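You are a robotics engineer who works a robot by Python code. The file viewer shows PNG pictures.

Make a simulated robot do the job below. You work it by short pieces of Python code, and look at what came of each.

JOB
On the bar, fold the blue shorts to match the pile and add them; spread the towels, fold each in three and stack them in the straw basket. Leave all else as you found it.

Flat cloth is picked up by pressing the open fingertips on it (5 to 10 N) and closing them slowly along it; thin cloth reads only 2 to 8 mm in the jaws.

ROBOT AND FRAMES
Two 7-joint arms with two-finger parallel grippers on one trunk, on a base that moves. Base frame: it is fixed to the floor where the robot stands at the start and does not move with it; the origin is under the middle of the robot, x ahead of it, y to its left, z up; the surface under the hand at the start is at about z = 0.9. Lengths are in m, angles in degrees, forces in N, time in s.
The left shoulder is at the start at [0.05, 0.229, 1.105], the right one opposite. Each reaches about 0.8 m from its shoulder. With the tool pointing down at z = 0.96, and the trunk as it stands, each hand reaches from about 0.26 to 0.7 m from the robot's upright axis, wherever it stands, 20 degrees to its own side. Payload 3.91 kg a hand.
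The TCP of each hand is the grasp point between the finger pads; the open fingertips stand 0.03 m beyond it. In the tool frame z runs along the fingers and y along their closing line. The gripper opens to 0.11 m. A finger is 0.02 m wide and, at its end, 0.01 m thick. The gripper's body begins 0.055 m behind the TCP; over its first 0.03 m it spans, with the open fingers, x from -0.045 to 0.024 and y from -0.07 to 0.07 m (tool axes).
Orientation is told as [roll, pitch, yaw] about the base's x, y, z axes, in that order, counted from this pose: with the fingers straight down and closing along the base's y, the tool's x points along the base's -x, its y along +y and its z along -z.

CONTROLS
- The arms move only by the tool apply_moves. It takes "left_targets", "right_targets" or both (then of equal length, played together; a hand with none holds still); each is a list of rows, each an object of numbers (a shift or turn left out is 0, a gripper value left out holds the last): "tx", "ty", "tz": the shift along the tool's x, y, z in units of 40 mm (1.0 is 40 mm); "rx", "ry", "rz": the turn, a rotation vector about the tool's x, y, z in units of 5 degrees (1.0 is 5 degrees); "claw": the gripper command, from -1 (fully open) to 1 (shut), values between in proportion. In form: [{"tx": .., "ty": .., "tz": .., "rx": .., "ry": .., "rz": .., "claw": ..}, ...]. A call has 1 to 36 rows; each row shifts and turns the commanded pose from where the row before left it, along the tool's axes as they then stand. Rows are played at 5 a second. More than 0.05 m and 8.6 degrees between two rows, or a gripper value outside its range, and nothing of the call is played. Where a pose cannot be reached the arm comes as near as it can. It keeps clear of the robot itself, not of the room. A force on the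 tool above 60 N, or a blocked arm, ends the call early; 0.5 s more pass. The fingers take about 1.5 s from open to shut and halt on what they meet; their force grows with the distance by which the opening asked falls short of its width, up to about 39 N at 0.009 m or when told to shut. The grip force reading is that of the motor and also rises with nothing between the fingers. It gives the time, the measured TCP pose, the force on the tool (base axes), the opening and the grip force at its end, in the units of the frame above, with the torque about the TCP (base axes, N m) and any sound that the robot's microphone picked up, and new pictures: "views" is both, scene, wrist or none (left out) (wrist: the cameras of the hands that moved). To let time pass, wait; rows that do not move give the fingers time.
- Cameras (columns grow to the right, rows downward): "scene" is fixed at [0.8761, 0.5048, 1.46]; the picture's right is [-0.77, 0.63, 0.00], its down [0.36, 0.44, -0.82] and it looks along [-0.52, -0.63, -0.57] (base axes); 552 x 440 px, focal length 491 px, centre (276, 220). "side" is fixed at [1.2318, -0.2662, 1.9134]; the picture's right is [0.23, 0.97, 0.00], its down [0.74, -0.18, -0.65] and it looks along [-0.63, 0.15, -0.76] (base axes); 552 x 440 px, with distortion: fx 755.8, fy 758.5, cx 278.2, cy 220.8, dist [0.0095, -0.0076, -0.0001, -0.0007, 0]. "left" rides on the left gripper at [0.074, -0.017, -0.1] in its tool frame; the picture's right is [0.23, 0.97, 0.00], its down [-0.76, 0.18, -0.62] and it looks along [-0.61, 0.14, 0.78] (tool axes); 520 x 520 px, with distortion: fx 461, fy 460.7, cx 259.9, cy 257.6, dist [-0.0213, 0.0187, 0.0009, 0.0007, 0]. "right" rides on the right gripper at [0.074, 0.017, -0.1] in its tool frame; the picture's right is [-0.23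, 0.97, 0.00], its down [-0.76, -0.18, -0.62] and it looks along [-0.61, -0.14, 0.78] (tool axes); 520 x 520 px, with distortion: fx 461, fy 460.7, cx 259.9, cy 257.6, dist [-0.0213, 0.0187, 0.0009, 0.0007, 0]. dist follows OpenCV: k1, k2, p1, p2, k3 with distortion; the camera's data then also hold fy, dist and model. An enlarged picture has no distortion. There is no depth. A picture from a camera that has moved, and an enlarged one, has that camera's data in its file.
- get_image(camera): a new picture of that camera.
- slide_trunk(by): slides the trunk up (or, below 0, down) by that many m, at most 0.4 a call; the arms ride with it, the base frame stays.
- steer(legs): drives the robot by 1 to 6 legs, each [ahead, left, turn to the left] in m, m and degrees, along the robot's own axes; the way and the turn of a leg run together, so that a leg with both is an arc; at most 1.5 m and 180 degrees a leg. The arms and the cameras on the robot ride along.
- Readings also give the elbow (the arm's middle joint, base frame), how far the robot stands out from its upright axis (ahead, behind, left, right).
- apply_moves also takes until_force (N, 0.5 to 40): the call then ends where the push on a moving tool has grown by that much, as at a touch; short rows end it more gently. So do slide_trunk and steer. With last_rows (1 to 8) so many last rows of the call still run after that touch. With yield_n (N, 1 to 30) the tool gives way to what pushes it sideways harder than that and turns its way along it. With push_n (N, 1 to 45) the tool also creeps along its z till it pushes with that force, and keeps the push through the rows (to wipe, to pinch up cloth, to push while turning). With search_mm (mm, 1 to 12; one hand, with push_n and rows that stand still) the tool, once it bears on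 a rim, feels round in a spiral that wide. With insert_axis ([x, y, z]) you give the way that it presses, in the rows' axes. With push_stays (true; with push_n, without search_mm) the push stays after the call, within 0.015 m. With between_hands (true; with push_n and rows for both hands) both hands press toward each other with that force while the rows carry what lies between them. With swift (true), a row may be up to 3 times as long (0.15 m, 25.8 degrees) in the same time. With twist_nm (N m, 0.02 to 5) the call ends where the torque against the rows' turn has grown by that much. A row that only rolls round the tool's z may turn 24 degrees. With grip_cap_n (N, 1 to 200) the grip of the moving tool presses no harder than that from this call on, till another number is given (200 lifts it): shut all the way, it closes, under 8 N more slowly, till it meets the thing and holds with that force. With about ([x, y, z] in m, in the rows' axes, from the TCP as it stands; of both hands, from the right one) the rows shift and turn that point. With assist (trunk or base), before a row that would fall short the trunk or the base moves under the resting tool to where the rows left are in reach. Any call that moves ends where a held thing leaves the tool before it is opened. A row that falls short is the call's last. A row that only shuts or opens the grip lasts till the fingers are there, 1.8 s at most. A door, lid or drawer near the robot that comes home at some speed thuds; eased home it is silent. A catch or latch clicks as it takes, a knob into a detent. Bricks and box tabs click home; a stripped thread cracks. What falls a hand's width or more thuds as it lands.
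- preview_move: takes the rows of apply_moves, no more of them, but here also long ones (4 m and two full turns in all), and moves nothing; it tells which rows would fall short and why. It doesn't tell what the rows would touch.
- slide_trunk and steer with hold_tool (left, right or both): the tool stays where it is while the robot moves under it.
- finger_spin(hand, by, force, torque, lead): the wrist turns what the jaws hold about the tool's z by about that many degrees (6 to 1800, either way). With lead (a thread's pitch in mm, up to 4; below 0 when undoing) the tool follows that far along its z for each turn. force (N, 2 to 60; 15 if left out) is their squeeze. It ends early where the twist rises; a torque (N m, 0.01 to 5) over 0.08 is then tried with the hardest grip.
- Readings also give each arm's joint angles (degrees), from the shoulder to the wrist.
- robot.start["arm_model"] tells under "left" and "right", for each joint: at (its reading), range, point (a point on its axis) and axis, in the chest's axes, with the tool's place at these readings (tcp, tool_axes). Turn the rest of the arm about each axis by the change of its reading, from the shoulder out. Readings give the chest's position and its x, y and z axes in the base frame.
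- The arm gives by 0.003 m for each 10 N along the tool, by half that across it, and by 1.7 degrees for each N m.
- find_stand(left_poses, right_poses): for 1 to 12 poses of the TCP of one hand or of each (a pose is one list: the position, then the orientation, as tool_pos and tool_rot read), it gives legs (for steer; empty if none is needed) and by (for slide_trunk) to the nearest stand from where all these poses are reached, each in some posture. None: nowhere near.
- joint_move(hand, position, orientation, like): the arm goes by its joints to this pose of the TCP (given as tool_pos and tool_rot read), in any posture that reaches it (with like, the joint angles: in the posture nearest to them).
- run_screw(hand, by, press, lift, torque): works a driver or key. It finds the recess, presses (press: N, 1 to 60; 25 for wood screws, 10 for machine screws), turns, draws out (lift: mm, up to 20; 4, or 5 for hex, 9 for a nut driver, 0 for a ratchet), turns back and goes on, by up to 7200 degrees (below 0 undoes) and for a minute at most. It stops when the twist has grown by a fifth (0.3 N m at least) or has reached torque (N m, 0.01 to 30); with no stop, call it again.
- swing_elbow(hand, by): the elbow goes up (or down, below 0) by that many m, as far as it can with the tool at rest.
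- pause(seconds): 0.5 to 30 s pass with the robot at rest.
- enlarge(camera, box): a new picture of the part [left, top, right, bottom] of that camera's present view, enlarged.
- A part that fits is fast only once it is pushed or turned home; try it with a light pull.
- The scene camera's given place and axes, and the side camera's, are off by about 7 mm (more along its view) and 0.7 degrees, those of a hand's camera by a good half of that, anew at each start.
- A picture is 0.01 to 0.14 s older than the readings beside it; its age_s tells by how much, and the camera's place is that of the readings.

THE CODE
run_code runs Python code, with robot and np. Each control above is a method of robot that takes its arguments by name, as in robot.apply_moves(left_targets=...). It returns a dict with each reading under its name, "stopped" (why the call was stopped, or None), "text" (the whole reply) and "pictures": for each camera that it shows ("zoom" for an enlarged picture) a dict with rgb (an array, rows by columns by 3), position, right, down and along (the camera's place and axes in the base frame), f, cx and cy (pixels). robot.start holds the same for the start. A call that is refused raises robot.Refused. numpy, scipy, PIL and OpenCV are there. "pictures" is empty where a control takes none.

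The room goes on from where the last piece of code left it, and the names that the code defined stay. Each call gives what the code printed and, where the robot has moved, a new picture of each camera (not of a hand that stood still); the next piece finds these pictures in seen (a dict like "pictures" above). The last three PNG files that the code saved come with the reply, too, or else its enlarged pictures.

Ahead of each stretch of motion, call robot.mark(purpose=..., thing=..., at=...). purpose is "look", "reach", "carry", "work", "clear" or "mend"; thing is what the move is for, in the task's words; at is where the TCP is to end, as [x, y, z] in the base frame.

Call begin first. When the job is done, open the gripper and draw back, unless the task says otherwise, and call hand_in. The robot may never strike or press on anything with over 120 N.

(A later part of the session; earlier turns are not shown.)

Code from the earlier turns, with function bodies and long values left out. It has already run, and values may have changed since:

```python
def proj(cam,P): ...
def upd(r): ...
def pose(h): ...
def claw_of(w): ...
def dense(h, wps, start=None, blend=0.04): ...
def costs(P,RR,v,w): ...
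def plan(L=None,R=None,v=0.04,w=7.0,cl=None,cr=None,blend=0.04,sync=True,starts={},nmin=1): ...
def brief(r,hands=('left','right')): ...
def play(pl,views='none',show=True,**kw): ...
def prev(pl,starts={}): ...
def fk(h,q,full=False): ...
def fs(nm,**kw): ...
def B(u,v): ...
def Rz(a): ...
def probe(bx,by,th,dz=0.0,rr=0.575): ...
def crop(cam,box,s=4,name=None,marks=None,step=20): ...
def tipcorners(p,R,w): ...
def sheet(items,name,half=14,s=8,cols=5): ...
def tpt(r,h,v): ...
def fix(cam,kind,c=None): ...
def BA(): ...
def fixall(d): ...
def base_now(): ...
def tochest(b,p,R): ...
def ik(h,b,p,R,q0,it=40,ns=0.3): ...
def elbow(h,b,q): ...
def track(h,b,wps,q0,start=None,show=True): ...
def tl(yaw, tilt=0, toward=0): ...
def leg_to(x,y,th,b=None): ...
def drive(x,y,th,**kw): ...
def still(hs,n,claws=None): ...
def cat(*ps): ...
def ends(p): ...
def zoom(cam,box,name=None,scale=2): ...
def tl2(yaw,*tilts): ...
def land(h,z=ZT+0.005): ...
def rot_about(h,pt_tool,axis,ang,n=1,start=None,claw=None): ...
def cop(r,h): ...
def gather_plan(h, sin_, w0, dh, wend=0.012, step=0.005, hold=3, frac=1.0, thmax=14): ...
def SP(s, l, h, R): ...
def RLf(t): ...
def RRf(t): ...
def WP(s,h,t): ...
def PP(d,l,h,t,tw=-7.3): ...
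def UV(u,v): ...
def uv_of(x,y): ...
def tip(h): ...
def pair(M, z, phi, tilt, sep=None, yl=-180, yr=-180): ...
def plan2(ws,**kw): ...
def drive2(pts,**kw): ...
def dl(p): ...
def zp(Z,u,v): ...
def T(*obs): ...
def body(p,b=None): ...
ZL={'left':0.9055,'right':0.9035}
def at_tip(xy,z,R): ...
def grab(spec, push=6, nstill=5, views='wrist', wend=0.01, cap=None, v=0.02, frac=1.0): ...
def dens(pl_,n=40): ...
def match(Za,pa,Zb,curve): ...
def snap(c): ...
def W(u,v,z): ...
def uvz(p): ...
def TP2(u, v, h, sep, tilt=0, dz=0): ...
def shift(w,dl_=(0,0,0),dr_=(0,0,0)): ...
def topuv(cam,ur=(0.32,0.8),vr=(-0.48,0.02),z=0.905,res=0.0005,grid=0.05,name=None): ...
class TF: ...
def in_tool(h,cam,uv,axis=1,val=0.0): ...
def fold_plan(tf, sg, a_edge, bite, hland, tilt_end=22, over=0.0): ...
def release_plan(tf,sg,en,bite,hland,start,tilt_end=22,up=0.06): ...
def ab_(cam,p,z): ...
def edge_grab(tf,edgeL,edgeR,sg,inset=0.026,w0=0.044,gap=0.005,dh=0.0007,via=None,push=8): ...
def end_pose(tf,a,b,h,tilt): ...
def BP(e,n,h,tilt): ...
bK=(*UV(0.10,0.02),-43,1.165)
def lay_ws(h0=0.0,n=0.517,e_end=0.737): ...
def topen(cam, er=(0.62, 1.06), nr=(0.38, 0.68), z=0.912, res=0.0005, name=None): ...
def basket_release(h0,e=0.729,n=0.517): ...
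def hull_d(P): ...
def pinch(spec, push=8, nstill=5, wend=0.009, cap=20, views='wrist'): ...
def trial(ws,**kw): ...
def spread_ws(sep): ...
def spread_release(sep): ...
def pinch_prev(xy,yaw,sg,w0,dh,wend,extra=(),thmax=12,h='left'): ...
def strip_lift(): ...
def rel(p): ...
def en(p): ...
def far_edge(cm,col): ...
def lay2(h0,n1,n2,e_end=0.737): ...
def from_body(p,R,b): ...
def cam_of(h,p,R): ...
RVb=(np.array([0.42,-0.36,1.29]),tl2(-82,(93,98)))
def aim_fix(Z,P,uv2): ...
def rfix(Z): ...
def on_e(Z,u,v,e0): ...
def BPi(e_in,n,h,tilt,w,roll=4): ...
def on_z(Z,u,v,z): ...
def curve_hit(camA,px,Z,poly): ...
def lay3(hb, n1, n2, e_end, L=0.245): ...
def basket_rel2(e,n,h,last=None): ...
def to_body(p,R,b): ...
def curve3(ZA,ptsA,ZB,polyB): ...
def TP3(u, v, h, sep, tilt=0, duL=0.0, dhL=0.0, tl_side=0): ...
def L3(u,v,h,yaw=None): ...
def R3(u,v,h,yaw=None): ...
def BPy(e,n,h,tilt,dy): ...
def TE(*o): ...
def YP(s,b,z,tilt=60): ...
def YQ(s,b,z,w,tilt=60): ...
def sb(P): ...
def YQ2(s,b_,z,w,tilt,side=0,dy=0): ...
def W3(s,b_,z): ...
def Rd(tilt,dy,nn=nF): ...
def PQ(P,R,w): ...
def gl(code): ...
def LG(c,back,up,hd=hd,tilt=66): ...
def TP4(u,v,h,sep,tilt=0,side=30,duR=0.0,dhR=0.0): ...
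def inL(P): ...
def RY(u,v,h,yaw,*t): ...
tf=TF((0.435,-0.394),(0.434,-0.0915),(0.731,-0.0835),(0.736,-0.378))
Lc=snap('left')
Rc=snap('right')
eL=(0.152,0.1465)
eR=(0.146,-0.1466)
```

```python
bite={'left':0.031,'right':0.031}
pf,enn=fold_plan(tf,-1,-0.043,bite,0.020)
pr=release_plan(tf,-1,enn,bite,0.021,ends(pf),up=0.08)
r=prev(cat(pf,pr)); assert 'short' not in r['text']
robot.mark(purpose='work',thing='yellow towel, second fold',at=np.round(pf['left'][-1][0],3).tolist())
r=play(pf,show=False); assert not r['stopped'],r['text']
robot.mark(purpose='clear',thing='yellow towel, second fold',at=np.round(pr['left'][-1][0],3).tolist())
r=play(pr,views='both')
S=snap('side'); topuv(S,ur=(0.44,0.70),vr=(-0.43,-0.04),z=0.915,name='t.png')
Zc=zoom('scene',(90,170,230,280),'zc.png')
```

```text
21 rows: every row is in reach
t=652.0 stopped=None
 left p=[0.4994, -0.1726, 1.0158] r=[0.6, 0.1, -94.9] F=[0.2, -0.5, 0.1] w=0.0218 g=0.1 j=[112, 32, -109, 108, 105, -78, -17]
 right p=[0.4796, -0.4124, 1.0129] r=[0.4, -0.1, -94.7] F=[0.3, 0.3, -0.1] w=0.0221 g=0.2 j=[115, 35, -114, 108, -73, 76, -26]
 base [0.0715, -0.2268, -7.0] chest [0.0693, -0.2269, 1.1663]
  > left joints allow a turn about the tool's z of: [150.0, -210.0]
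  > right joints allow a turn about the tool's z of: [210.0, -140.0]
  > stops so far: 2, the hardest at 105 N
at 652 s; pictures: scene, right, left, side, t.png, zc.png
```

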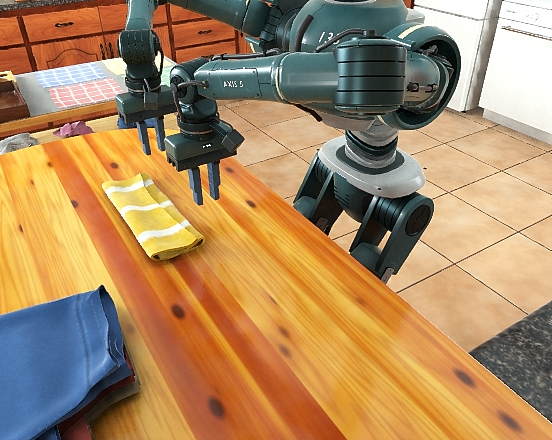

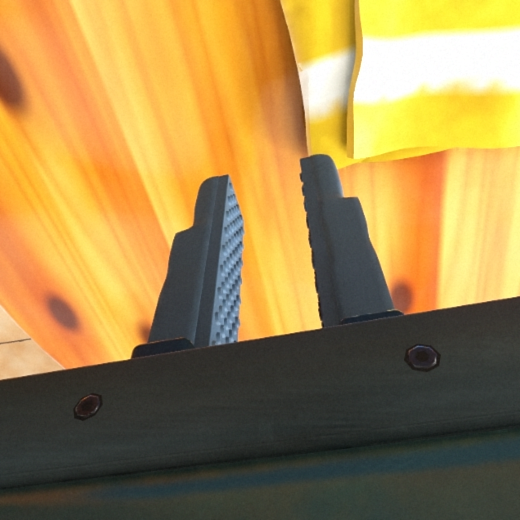

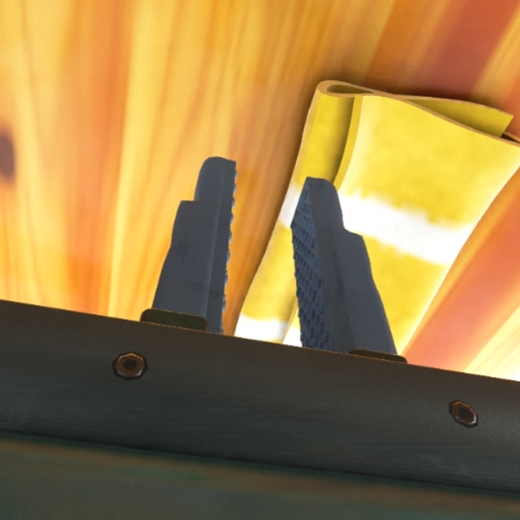

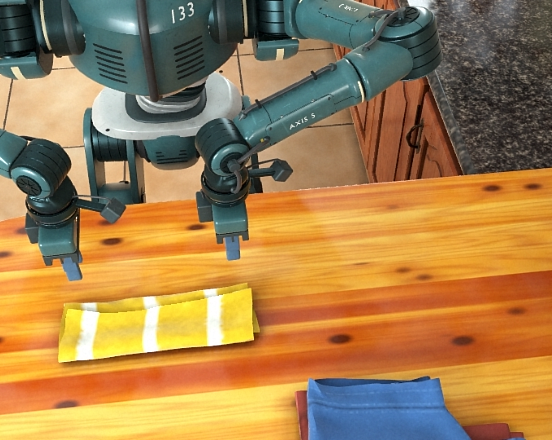

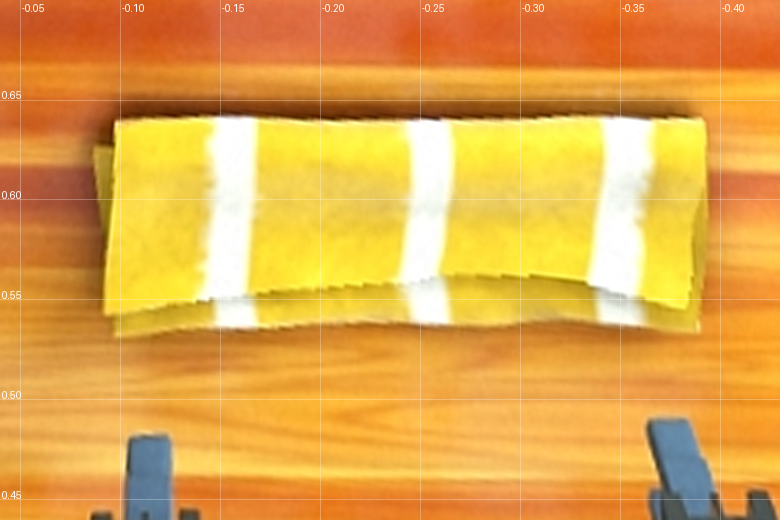

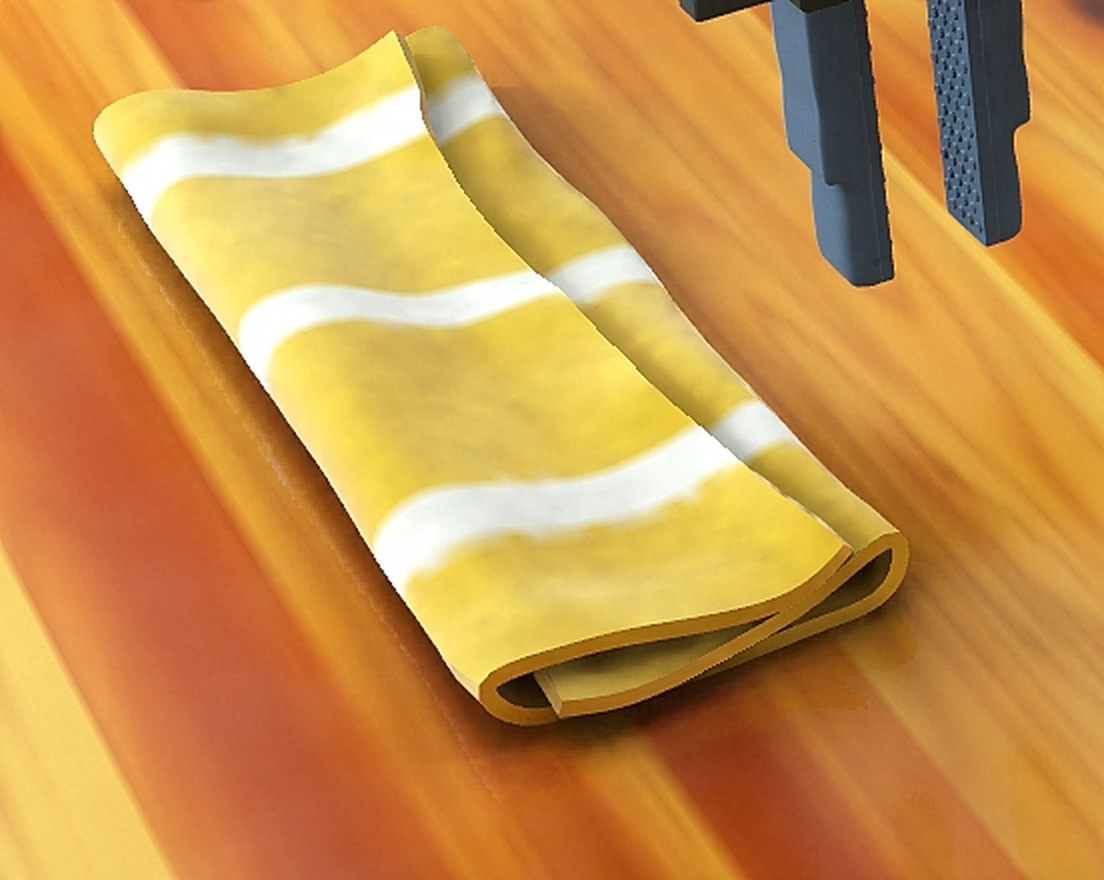

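```python
tf=TF((0.534,-0.39),(0.533,-0.094),(0.64,-0.094),(0.64,-0.392)); print(tf.th,np.round(uv_of(*tf.O[:2]),3))
b=base_now()
for dth in(0,-6,-10,-14):
    bb_=(b[0],b[1],b[2]+dth,b[3]); q=np.array([99,-15,-117,49,110,-84,70.]); o=[]
    for bq,w_,t_ in((-0.131,0.055,5.3),(-0.11,0.014,12)):
        q,e,a=ik('left',bb_,*at_tip(tf.xy(0,bq),ZL['left']+0.002,tl2(tf.th,(t_,tf.th+90),(1.5,tf.th))),q,it=60); o.append((np.round(q).astype(int).tolist(),round(e,4)))
    print(dth,o)
Rc=snap('right')
print('right end',ab_(Rc,(354,158),0.92),ab_(Rc,(440,148),0.915),ab_(Rc,(500,146),0.915),ab_(Rc,(340,167),0.908),ab_(Rc,(400,158),0.908))
```

```text
-6.270998451285006 [ 0.587 -0.243]
0 [([85, -21, -90, 42, 82, -91, 64], np.float64(0.0066)), ([82, -21, -86, 42, 73, -98, 64], np.float64(0.0115))]
-6 [([91, -14, -102, 49, 96, -86, 69], np.float64(0.0)), ([90, -15, -101, 47, 92, -93, 69], np.float64(0.0))]
-10 [([93, -7, -104, 56, 98, -84, 74], np.float64(0.0)), ([92, -8, -103, 55, 94, -91, 73], np.float64(0.0))]
-14 [([94, -1, -106, 63, 99, -83, 77], np.float64(0.0)), ([93, -2, -105, 62, 96, -90, 77], np.float64(0.0))]
right end [-0.0297 -0.1421] [ 0.011  -0.1477] [ 0.0386 -0.1523] [-0.0355 -0.1519] [-0.006  -0.1529]
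at 652 s; pictures: none, as the robot has not moved
```

```python
a_mid=0.0; b_end=-0.152
hov=at_tip(tf.xy(a_mid,b_end+0.021),ZL['left']+0.06,tl2(tf.th))
robot.mark(purpose='reach',thing='folded yellow towel',at=np.round(hov[0],3).tolist())
r=upd(robot.steer(legs=[[0,0,-10]])); brief(r); assert not r['stopped']
RV=from_body(*RVb,base_now())
wl=[at_tip(tf.xy(-0.04,-0.03),ZL['left']+0.085,tl2(tf.th-52)),hov]
pl=plan(L=wl,R=[RV],v=0.035,cl=claw_of(0.055),cr=claw_of(0.045)); r=prev(pl); assert 'short' not in r['text']
print(min(np.linalg.norm(a1[0]-a2[0]) for a1,a2 in zip(pl['left'],pl['right'])))
r=play(pl,views='wrist')
Lc=snap('left')
crop(Lc,(100,0,440,260),s=3,name='l.png',marks=proj(Lc,land('left',0.912))[0])
```

```text
t=653.2 stopped=None
 left p=[0.5028, -0.2507, 1.0154] r=[0.1, 0.3, -105.1] F=[0.3, -0.5, 0.4] w=0.0218 g=0.0 j=[112, 32, -109, 108, 106, -78, -17]
 right p=[0.4403, -0.4821, 1.0132] r=[0.4, -0.1, -104.9] F=[0.5, 0.3, 0.1] w=0.0221 g=0.1 j=[115, 36, -114, 108, -73, 76, -26]
 base [0.0675, -0.2276, -16.7] chest [0.0695, -0.2265, 1.1663]
  > stops so far: 2, the hardest at 105 N
16 rows: every row is in reach
0.2420610182286367
t=656.9 stopped=None
 left p=[0.5421, -0.4349, 0.995] r=[0.1, 0.1, -6.0] F=[0.2, -0.4, 0.3] w=0.0547 g=0.1 j=[106, -5, -114, 61, 118, -77, 70]
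 right p=[0.3661, -0.6935, 1.2895] r=[177.6, 86.8, 78.8] F=[1.6, 1.1, -1.1] w=0.0451 g=0.1 j=[104, 72, -88, 70, 5, 99, -73]
 base [0.0675, -0.2277, -16.8] chest [0.0694, -0.2269, 1.1657]
  > left joints allow a turn about the tool's z of: [240.0, -110.0]
  > right joints allow a turn about the tool's z of: [260.0, -100.0]
  > stops so far: 2, the hardest at 105 N
at 657 s; pictures: scene, right, left, side, l.png
```

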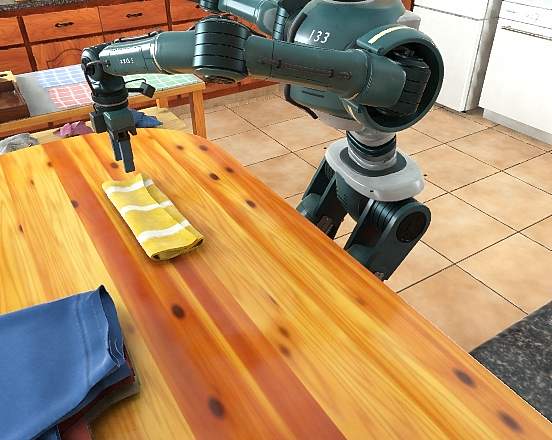

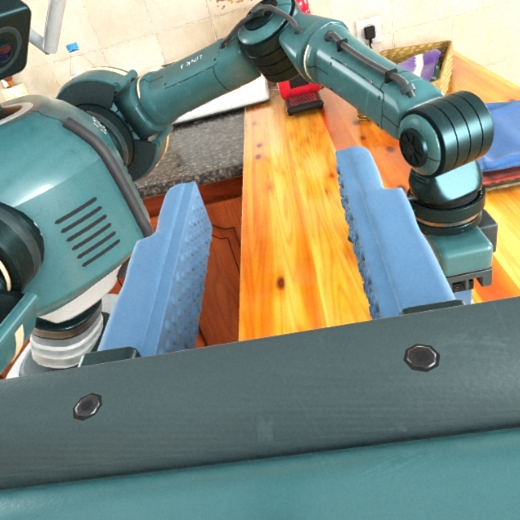

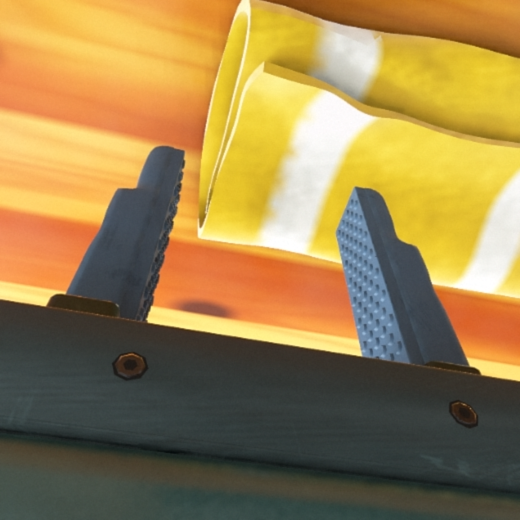

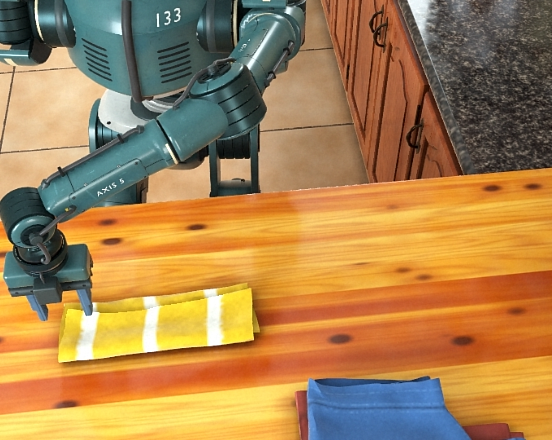

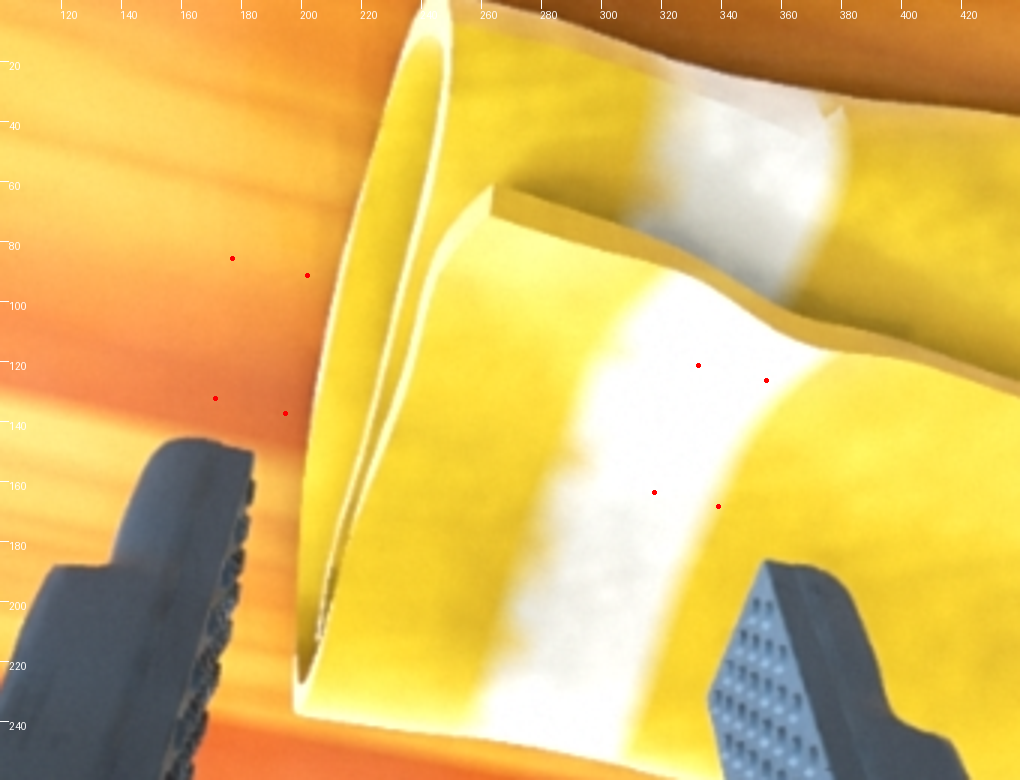

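```python
for nm,p,z in(('bottom edge',(211,95),0.906),('bottom edge',(203,140),0.906),('top edge',(240,110),0.917),('top edge',(228,145),0.917),('far corner',(198,237),0.914),('near',(245,0),0.912)):
    print(nm,ab_(Lc,p,z))
print([np.round(tf.ab(c),4) for c in land('left',0.906)])
xy=tf.xy(0.002,-0.1305)[:2]
pinch_prev(xy,tf.th,1,0.055,0.0065,0.014,extra=((1.5,tf.th),))
robot.mark(purpose='reach',thing='folded yellow towel',at=[float(xy[0]),float(xy[1]),0.937])
r=grab({'left':(xy,tf.th,1,0.055,0.0065,(1.5,tf.th))},push=8,wend=0.014,cap=20,v=0.012)
```

```text
bottom edge [-0.0079 -0.155 ]
bottom edge [ 0.0125 -0.155 ]
top edge [-0.0085 -0.1425]
top edge [ 0.0072 -0.1443]
far corner [ 0.0593 -0.1492]
near [-0.0463 -0.1489]
[array([ 0.0094, -0.1586]), array([ 0.0094, -0.1686]), array([-0.0106, -0.1587]), array([-0.0106, -0.1687]), array([ 0.0091, -0.1039]), array([ 0.0091, -0.0939]), array([-0.0109, -0.104 ]), array([-0.0109, -0.094 ])]
every row is in reach
t=662.8 stopped=None
 left p=[0.5471, -0.4205, 0.9422] r=[12.0, -2.0, -6.8] F=[0.2, -2.7, 9.0] w=0.0115 g=17.5 j=[101, -12, -121, 54, 114, -82, 70]
 base [0.0674, -0.2277, -16.8] chest [0.0689, -0.2269, 1.1664]
  > left joints allow a turn about the tool's z of: [240.0, -110.0]
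  > stops so far: 2, the hardest at 105 N
at 663 s; pictures: scene, left, side
```

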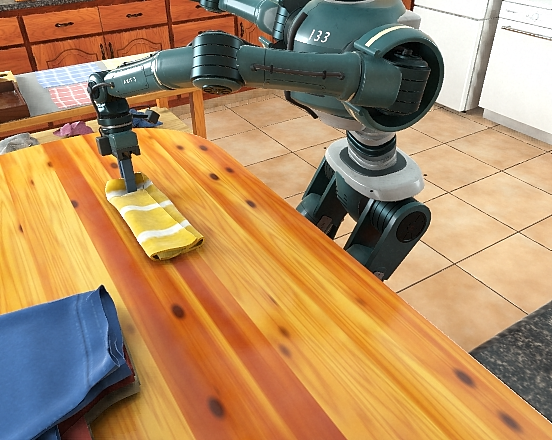

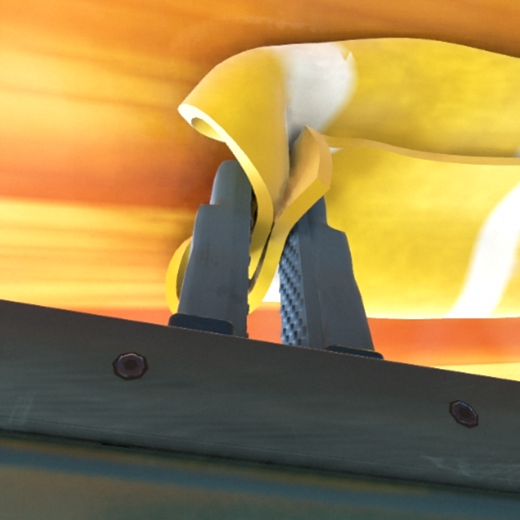

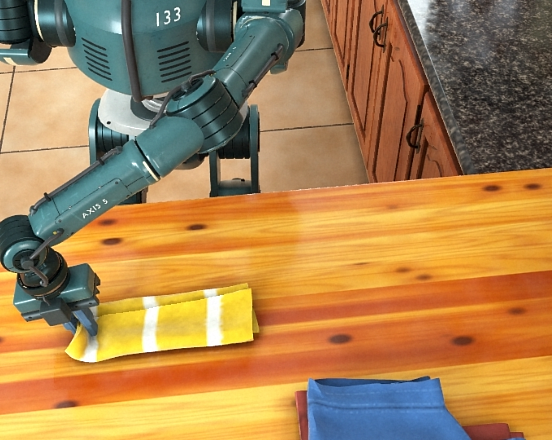

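```python
ws=strip_lift(); ws[-1]=at_tip(tf.xy(-0.01,0.215),1.278,tl2(tf.th-3,(15,tf.th+82),(8,tf.th)))
pl=plan(L=ws,v=0.028,cl=1,blend=0.05); r=prev(pl); assert 'short' not in r['text']
robot.mark(purpose='carry',thing='folded yellow towel',at=np.round(BP(0.92,0.54,0.34,58)[0],3).tolist())
r=play(pl,views='none'); assert not r['stopped']
r=drive(*bK[:3])
ZC=zoom('scene',(80,0,320,270),'zc.png')
ZS=zoom('side',(220,70,420,330),'zs.png')
```

```text
20 rows: every row is in reach
t=667.3 stopped=None
 left p=[0.567, -0.0953, 1.302] r=[15.2, -8.8, -9.2] F=[0.0, -0.8, 0.0] w=0.0093 g=19.1 j=[148, 36, -118, 83, 116, -112, 45]
 base [0.0675, -0.2277, -16.8] chest [0.0694, -0.227, 1.1666]
  > left joints allow a turn about the tool's z of: [210.0, -130.0]
  > stops so far: 2, the hardest at 105 N
leg [-0.0893, 0.2242, -26.2] took 2.6
t=669.9 stopped=None
 left p=[0.6109, -0.0874, 1.3016] r=[15.3, -8.9, -35.8] F=[-0.3, -0.5, 0.0] w=0.0090 g=18.3 j=[148, 36, -118, 83, 116, -112, 45]
 right p=[0.1658, -0.5339, 1.2903] r=[178.4, 87.0, 53.2] F=[1.9, 0.5, -0.8] w=0.0451 g=0.0 j=[106, 72, -90, 70, 5, 99, -74]
 base [0.1097, 0.0187, -43.6] chest [0.1073, 0.0156, 1.1667]
  > stops so far: 2, the hardest at 105 N
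 stands out [0.5, 0.3, 0.47, 0.59]
at 671 s; pictures: scene, right, left, side, zc.png, zs.png
```

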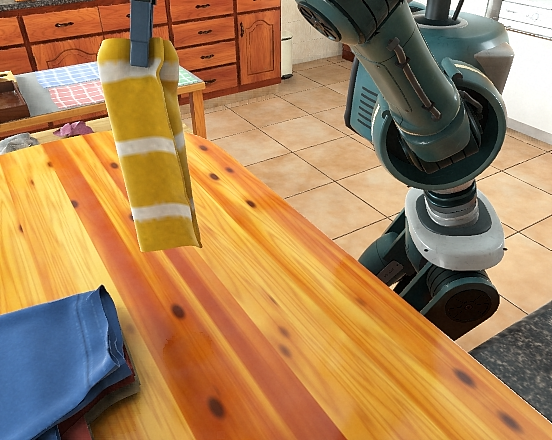

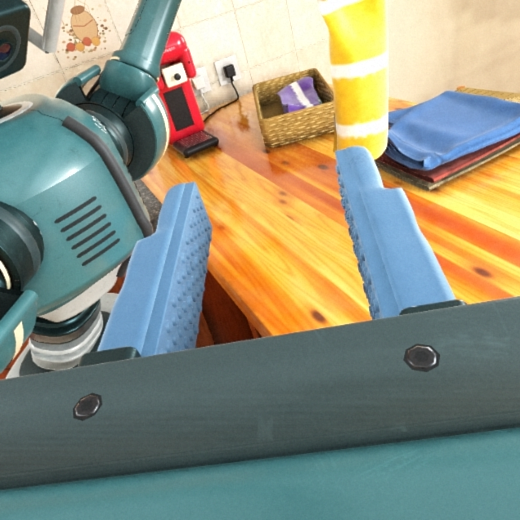

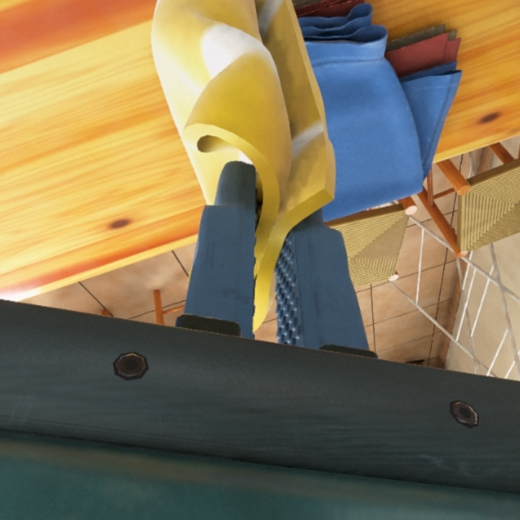

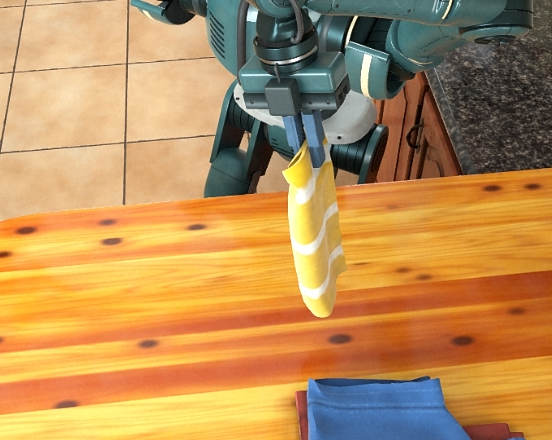

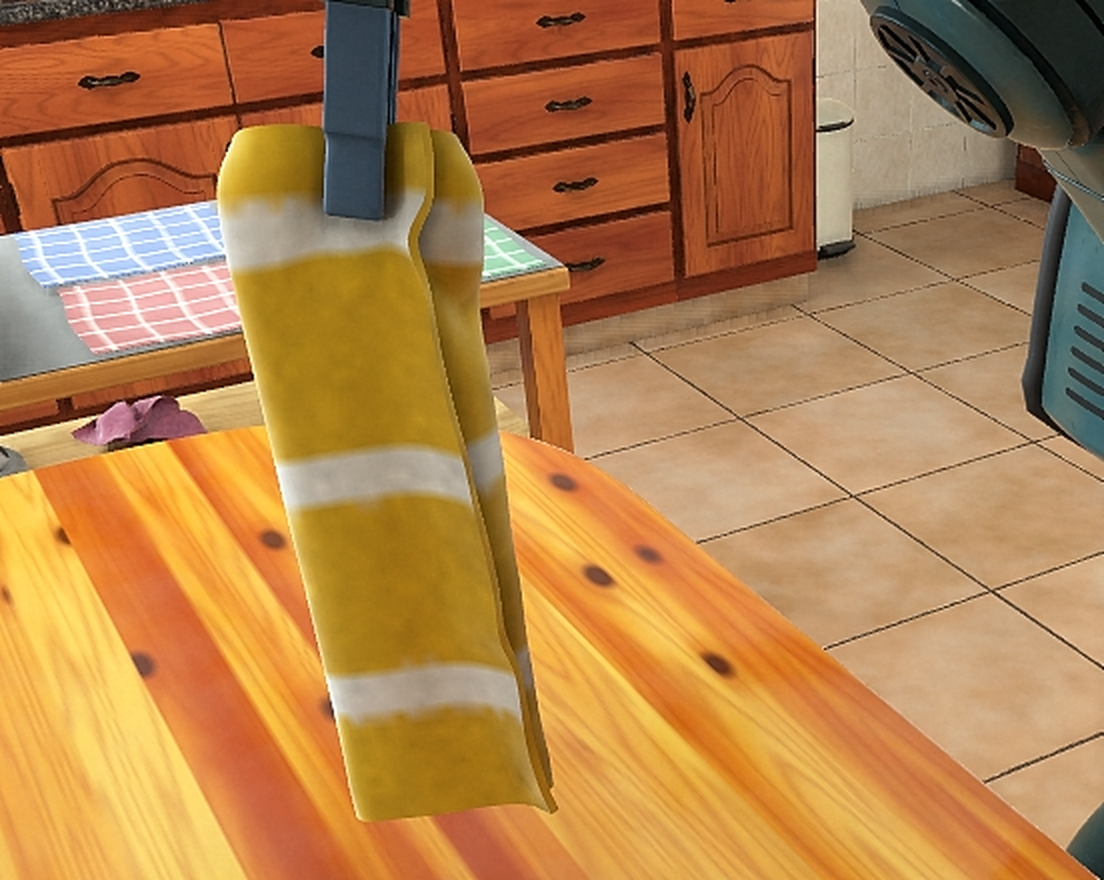

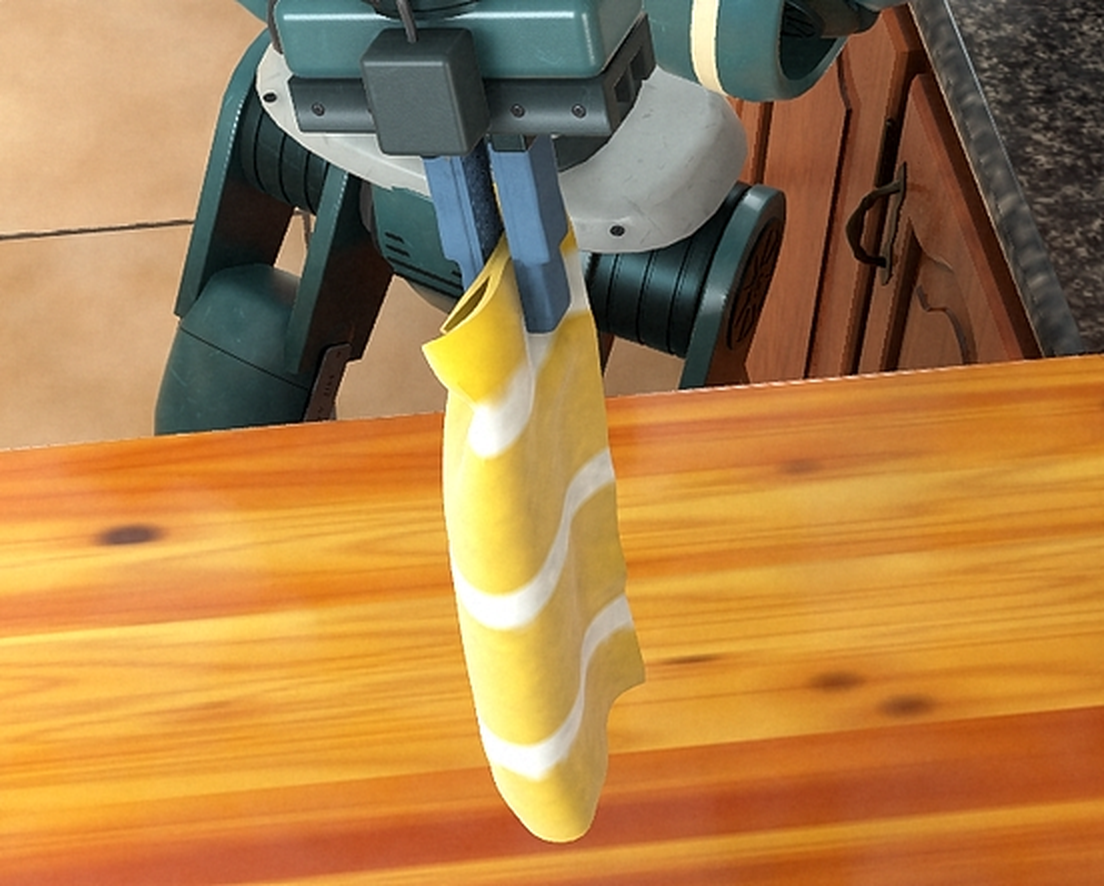

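```python
pL,RL_=pose('left'); t_=tip('left'); yaw_=np.degrees(np.arctan2(RL_[1,1],RL_[0,1])); print('closing heading',yaw_,t_)
Q_=Rz(-yaw_)
for nm,a1,a2 in(('flap corner',(553,812),(643,682)),('fold2',(358,820),(560,840))):
    P,e=T(zp(ZC,*a1),zp(ZS,*a2)); d=Q_@(P-t_); print(nm,P,e,'fwd %.3f right %.3f down %.3f'%(d[0],-d[1],-d[2]))
hb=0.05
ws=[at_tip((0.80,0.17),1.28,tl2(-40,(48,48))),BPy(0.85,0.54,0.378,60,-14),BPy(0.922,0.541,0.352,58,-18)]
pl=plan(L=ws,v=0.03,w=6,cl=1,blend=0.06); r=prev(pl)
```

```text
closing heading 56.623538567696606 [ 0.61916162 -0.08359821  1.27301168]
flap corner [ 0.6038 -0.017   1.0155] 0.4 fwd 0.047 right -0.049 down 0.258
fold2 [ 0.6723 -0.0729  1.0124] 1.2 fwd 0.038 right 0.038 down 0.261
24 rows: every row is in reach
at 672 s; pictures: scene, side
```

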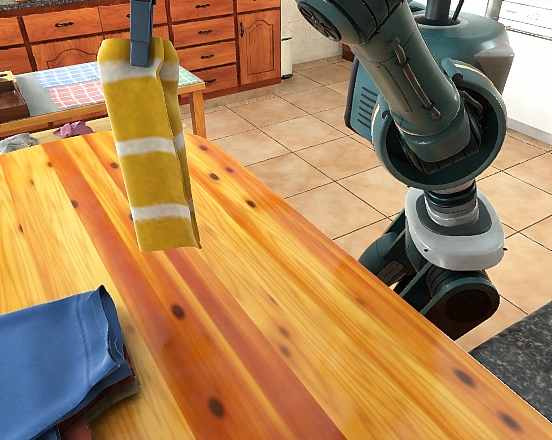

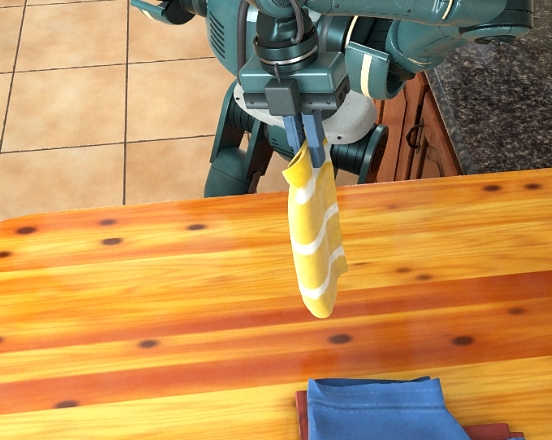

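```python
ws=[at_tip((0.80,0.17),1.28,tl2(-40,(48,48))),BPy(0.85,0.54,0.378,60,-13),BPy(0.918,0.541,0.352,58,-15)]
pl=plan(L=ws,v=0.03,w=6,cl=1,blend=0.06); r=prev(pl); assert 'short' not in r['text']
r=play(pl,views='wrist')
c_=(303,104)
Z=rfix(zoom('right',(c_[0]-50,c_[1]-70,c_[0]+40,c_[1]+20),'z.png'))
Z2=rfix(zoom('right',(c_[0]-75,0,c_[0]+55,130),'z2.png'))
print(en(tip('left')))
```

```text
24 rows: every row is in reach
t=676.8 stopped=None
 left p=[0.9075, 0.5062, 1.2763] r=[58.1, 0.1, -45.1] F=[-0.5, -1.1, 0.5] w=0.0090 g=17.4 j=[148, 80, -105, 39, 27, -73, -58]
 base [0.1095, 0.0184, -43.6] chest [0.1067, 0.0147, 1.1687]
  > left joints allow a turn about the tool's z of: [110.0, -230.0]
  > stops so far: 2, the hardest at 105 N
[0.9167 0.5394 1.2604]
at 678 s; pictures: scene, left, side, z.png, z2.png
```

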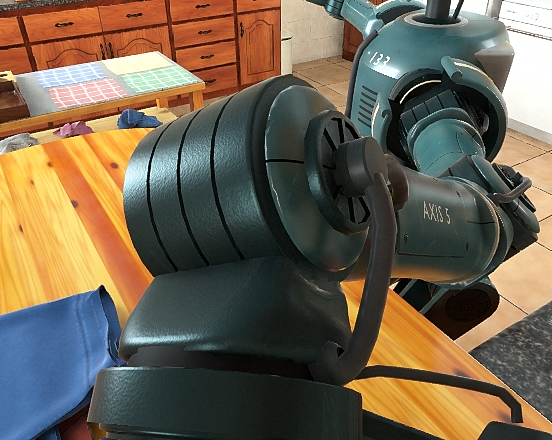

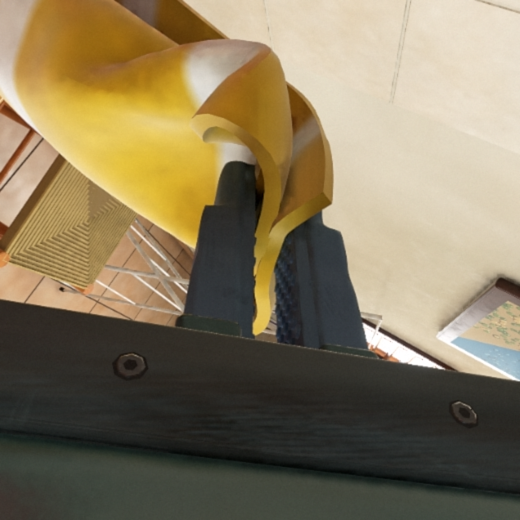

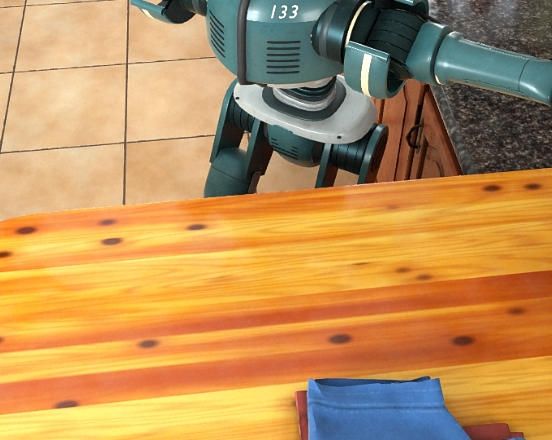

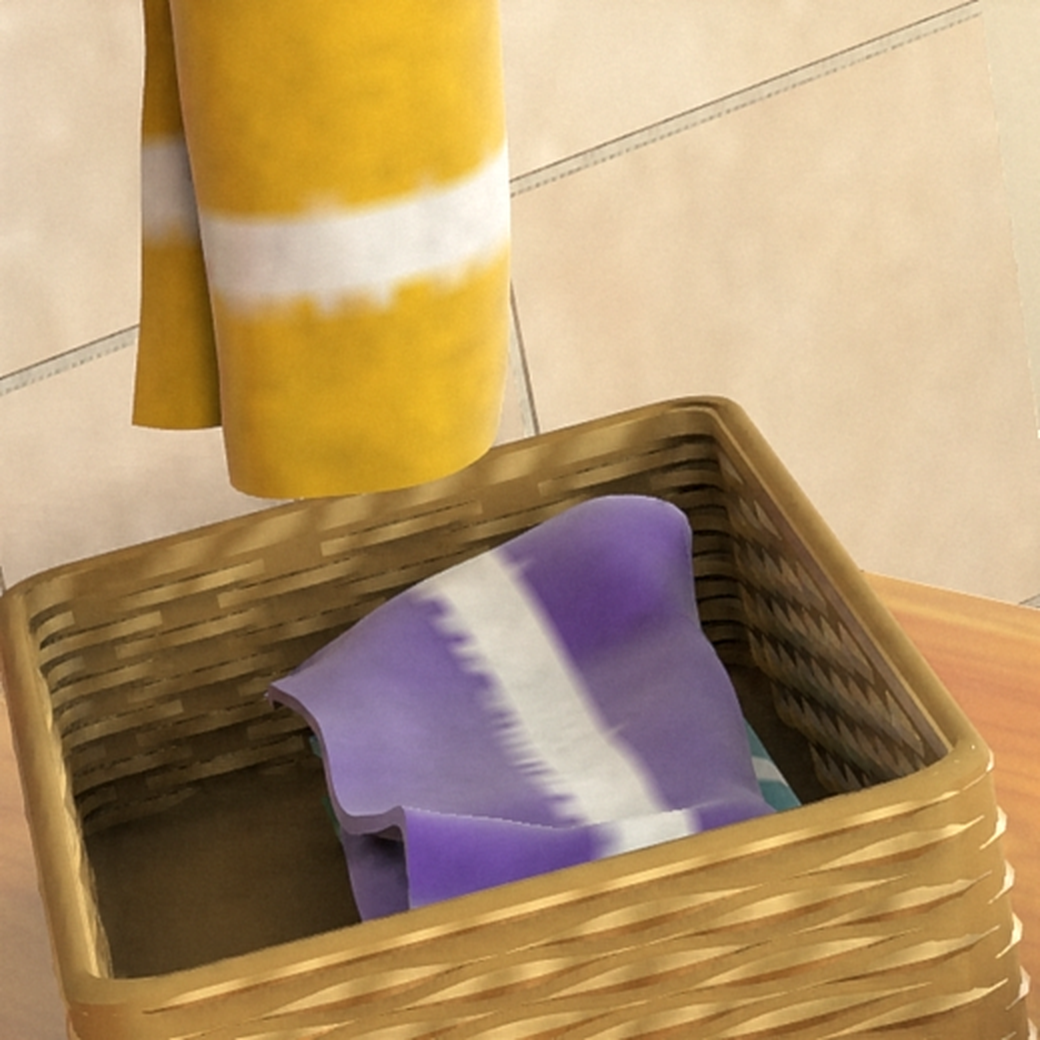

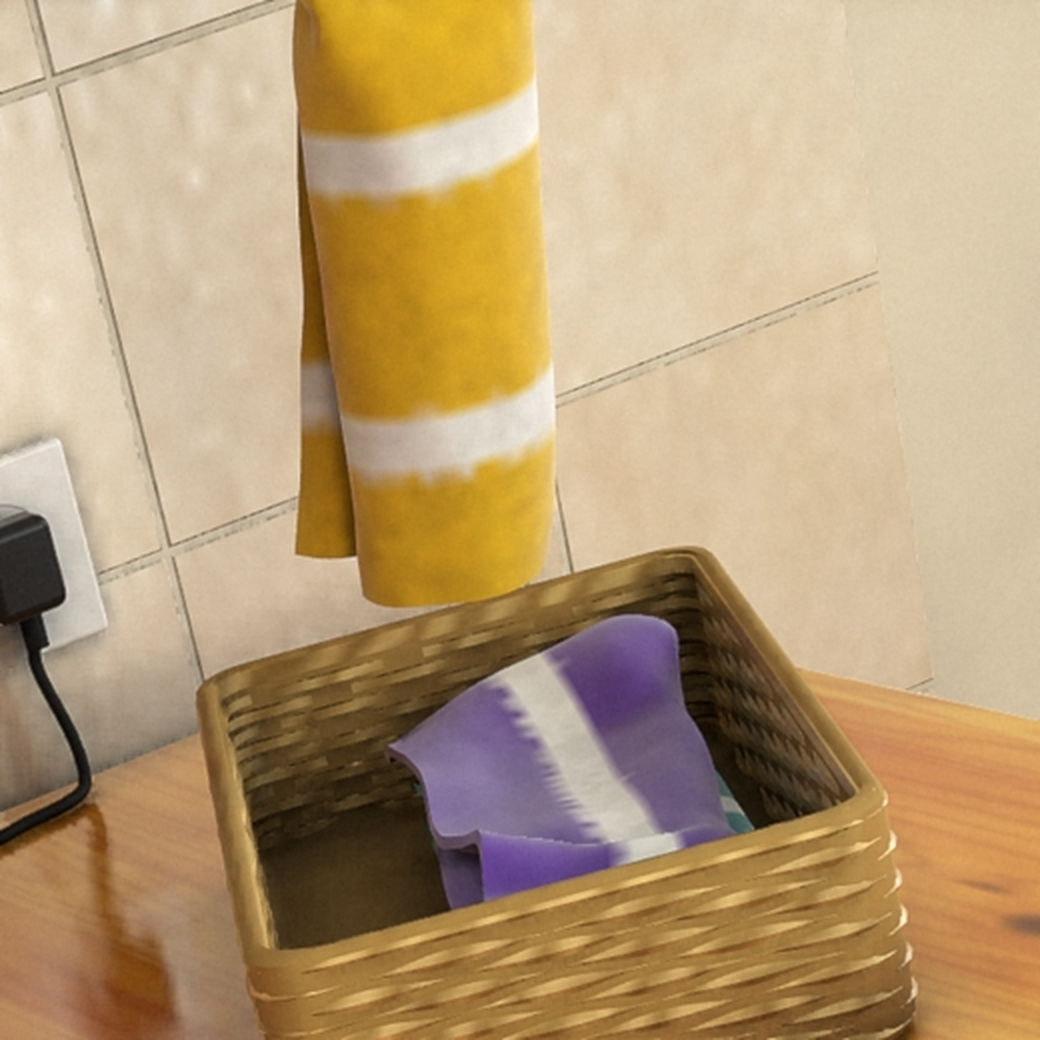

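```python
Z=rfix(zoom('right',(c_[0]-50,c_[1]-70,c_[0]+40,c_[1]+20),'z.png'))
for nm,p in(('flap corner',(133,424)),('fold1',(233,488)),('mid',(360,493)),('right',(495,445))):
    print(nm,[on_e(Z,*p,e0) for e0 in(0.92,0.94,0.96,0.98)])
print('purple flap corner',on_e(Z,269,695,0.975),'bump',on_e(Z,630,495,0.955),'right',on_e(Z,692,540,0.95),'stripe',on_e(Z,460,568,0.97))
```

```text
flap corner [array([0.92  , 0.4671, 1.0364]), array([0.94  , 0.4678, 1.0318]), array([0.96  , 0.4685, 1.0272]), array([0.98  , 0.4693, 1.0226])]
fold1 [array([0.92  , 0.4886, 1.015 ]), array([0.94  , 0.4896, 1.0101]), array([0.96  , 0.4906, 1.0052]), array([0.98  , 0.4917, 1.0003])]
mid [array([0.92  , 0.5201, 1.0059]), array([0.94  , 0.5216, 1.0008]), array([0.96  , 0.523 , 0.9958]), array([0.98  , 0.5245, 0.9908])]
right [array([0.92  , 0.5561, 1.0089]), array([0.94  , 0.5581, 1.0039]), array([0.96  , 0.5601, 0.9989]), array([0.98  , 0.5621, 0.994 ])]
purple flap corner [0.975  0.4897 0.9467] bump [0.955  0.5922 0.9791] right [0.95   0.6057 0.9652] stripe [0.97   0.5462 0.9679]
at 679 s; pictures: z.png
```

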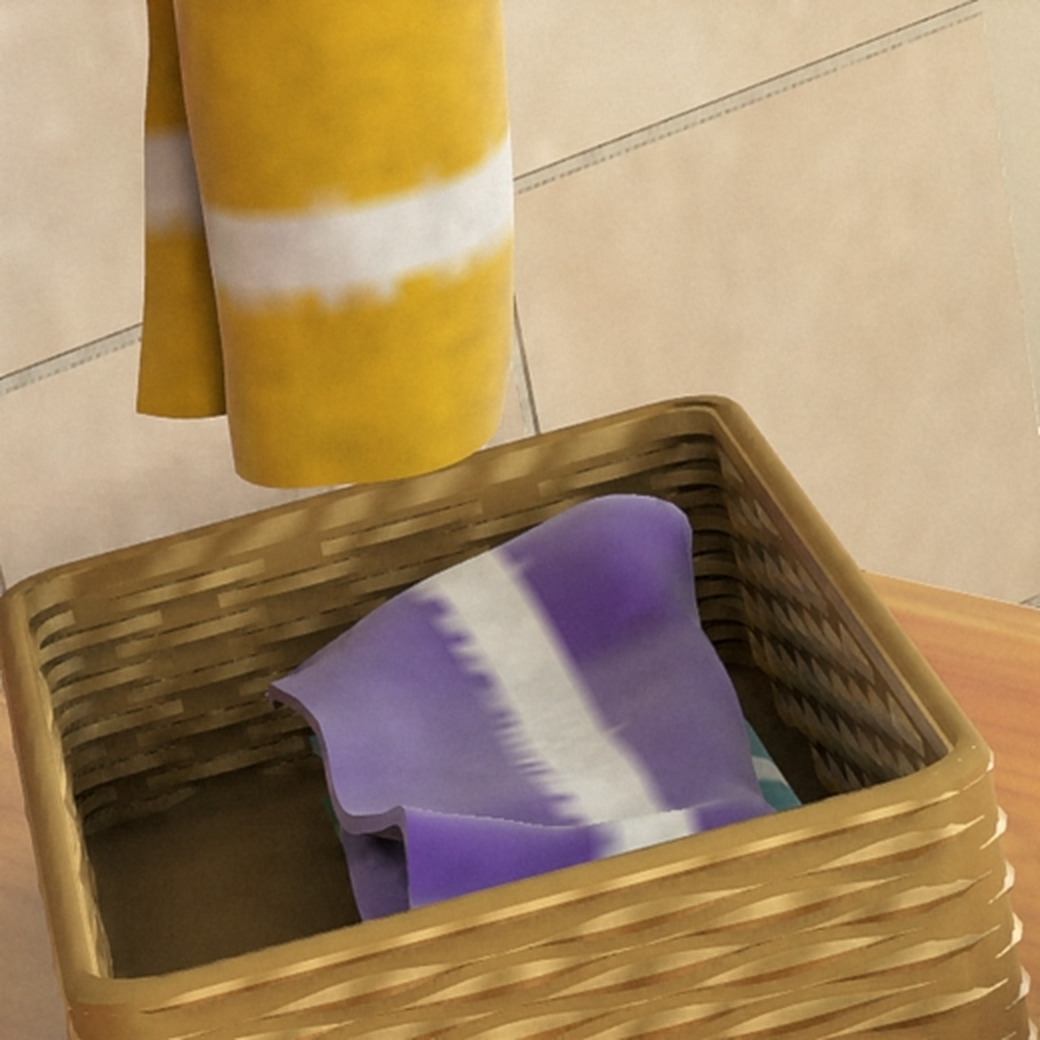

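```python
e_end=0.729; hb=0.052
ws=[BPy(0.926,0.564,hb+0.278,58,-21),BPy(0.925,0.565,hb+0.258,57,-22),BPy(0.898,0.562,hb+0.236,51,-20),BPy(e_end+0.122,0.557,hb+0.195,41,-14),BPy(e_end+0.082,0.553,hb+0.152,30,-7),BPy(e_end+0.041,0.549,hb+0.10,18,-1)]
pl=plan(L=ws,v=0.016,w=4.5,cl=1,blend=0.015); r=prev(pl); assert 'short' not in r['text']
robot.mark(purpose='carry',thing='folded yellow towel',at=np.round(BP(e_end,0.545,hb+0.02,5)[0],3).tolist())
r=play(pl,views='none')
Z=rfix(zoom('right',(c_[0]-50,c_[1]-70,c_[0]+40,c_[1]+20),'z.png'))
Lc=snap('left'); topen(Lc,z=0.978,name='t.png')
print(en(tip('left')))
```

```text
17 rows: every row is in reach
t=683.2 stopped=None
 left p=[0.8572, 0.3837, 1.0894] r=[18.0, 0.2, -30.9] F=[-0.2, -0.7, 0.4] w=0.0090 g=16.9 j=[125, 86, -105, 51, 62, -99, -28]
 base [0.1095, 0.0184, -43.6] chest [0.1067, 0.0146, 1.1687]
  > left joints allow a turn about the tool's z of: [140.0, -200.0]
  > stops so far: 2, the hardest at 105 N
[0.7702 0.5506 1.0609]
at 683 s; pictures: scene, left, side, z.png, t.png
```

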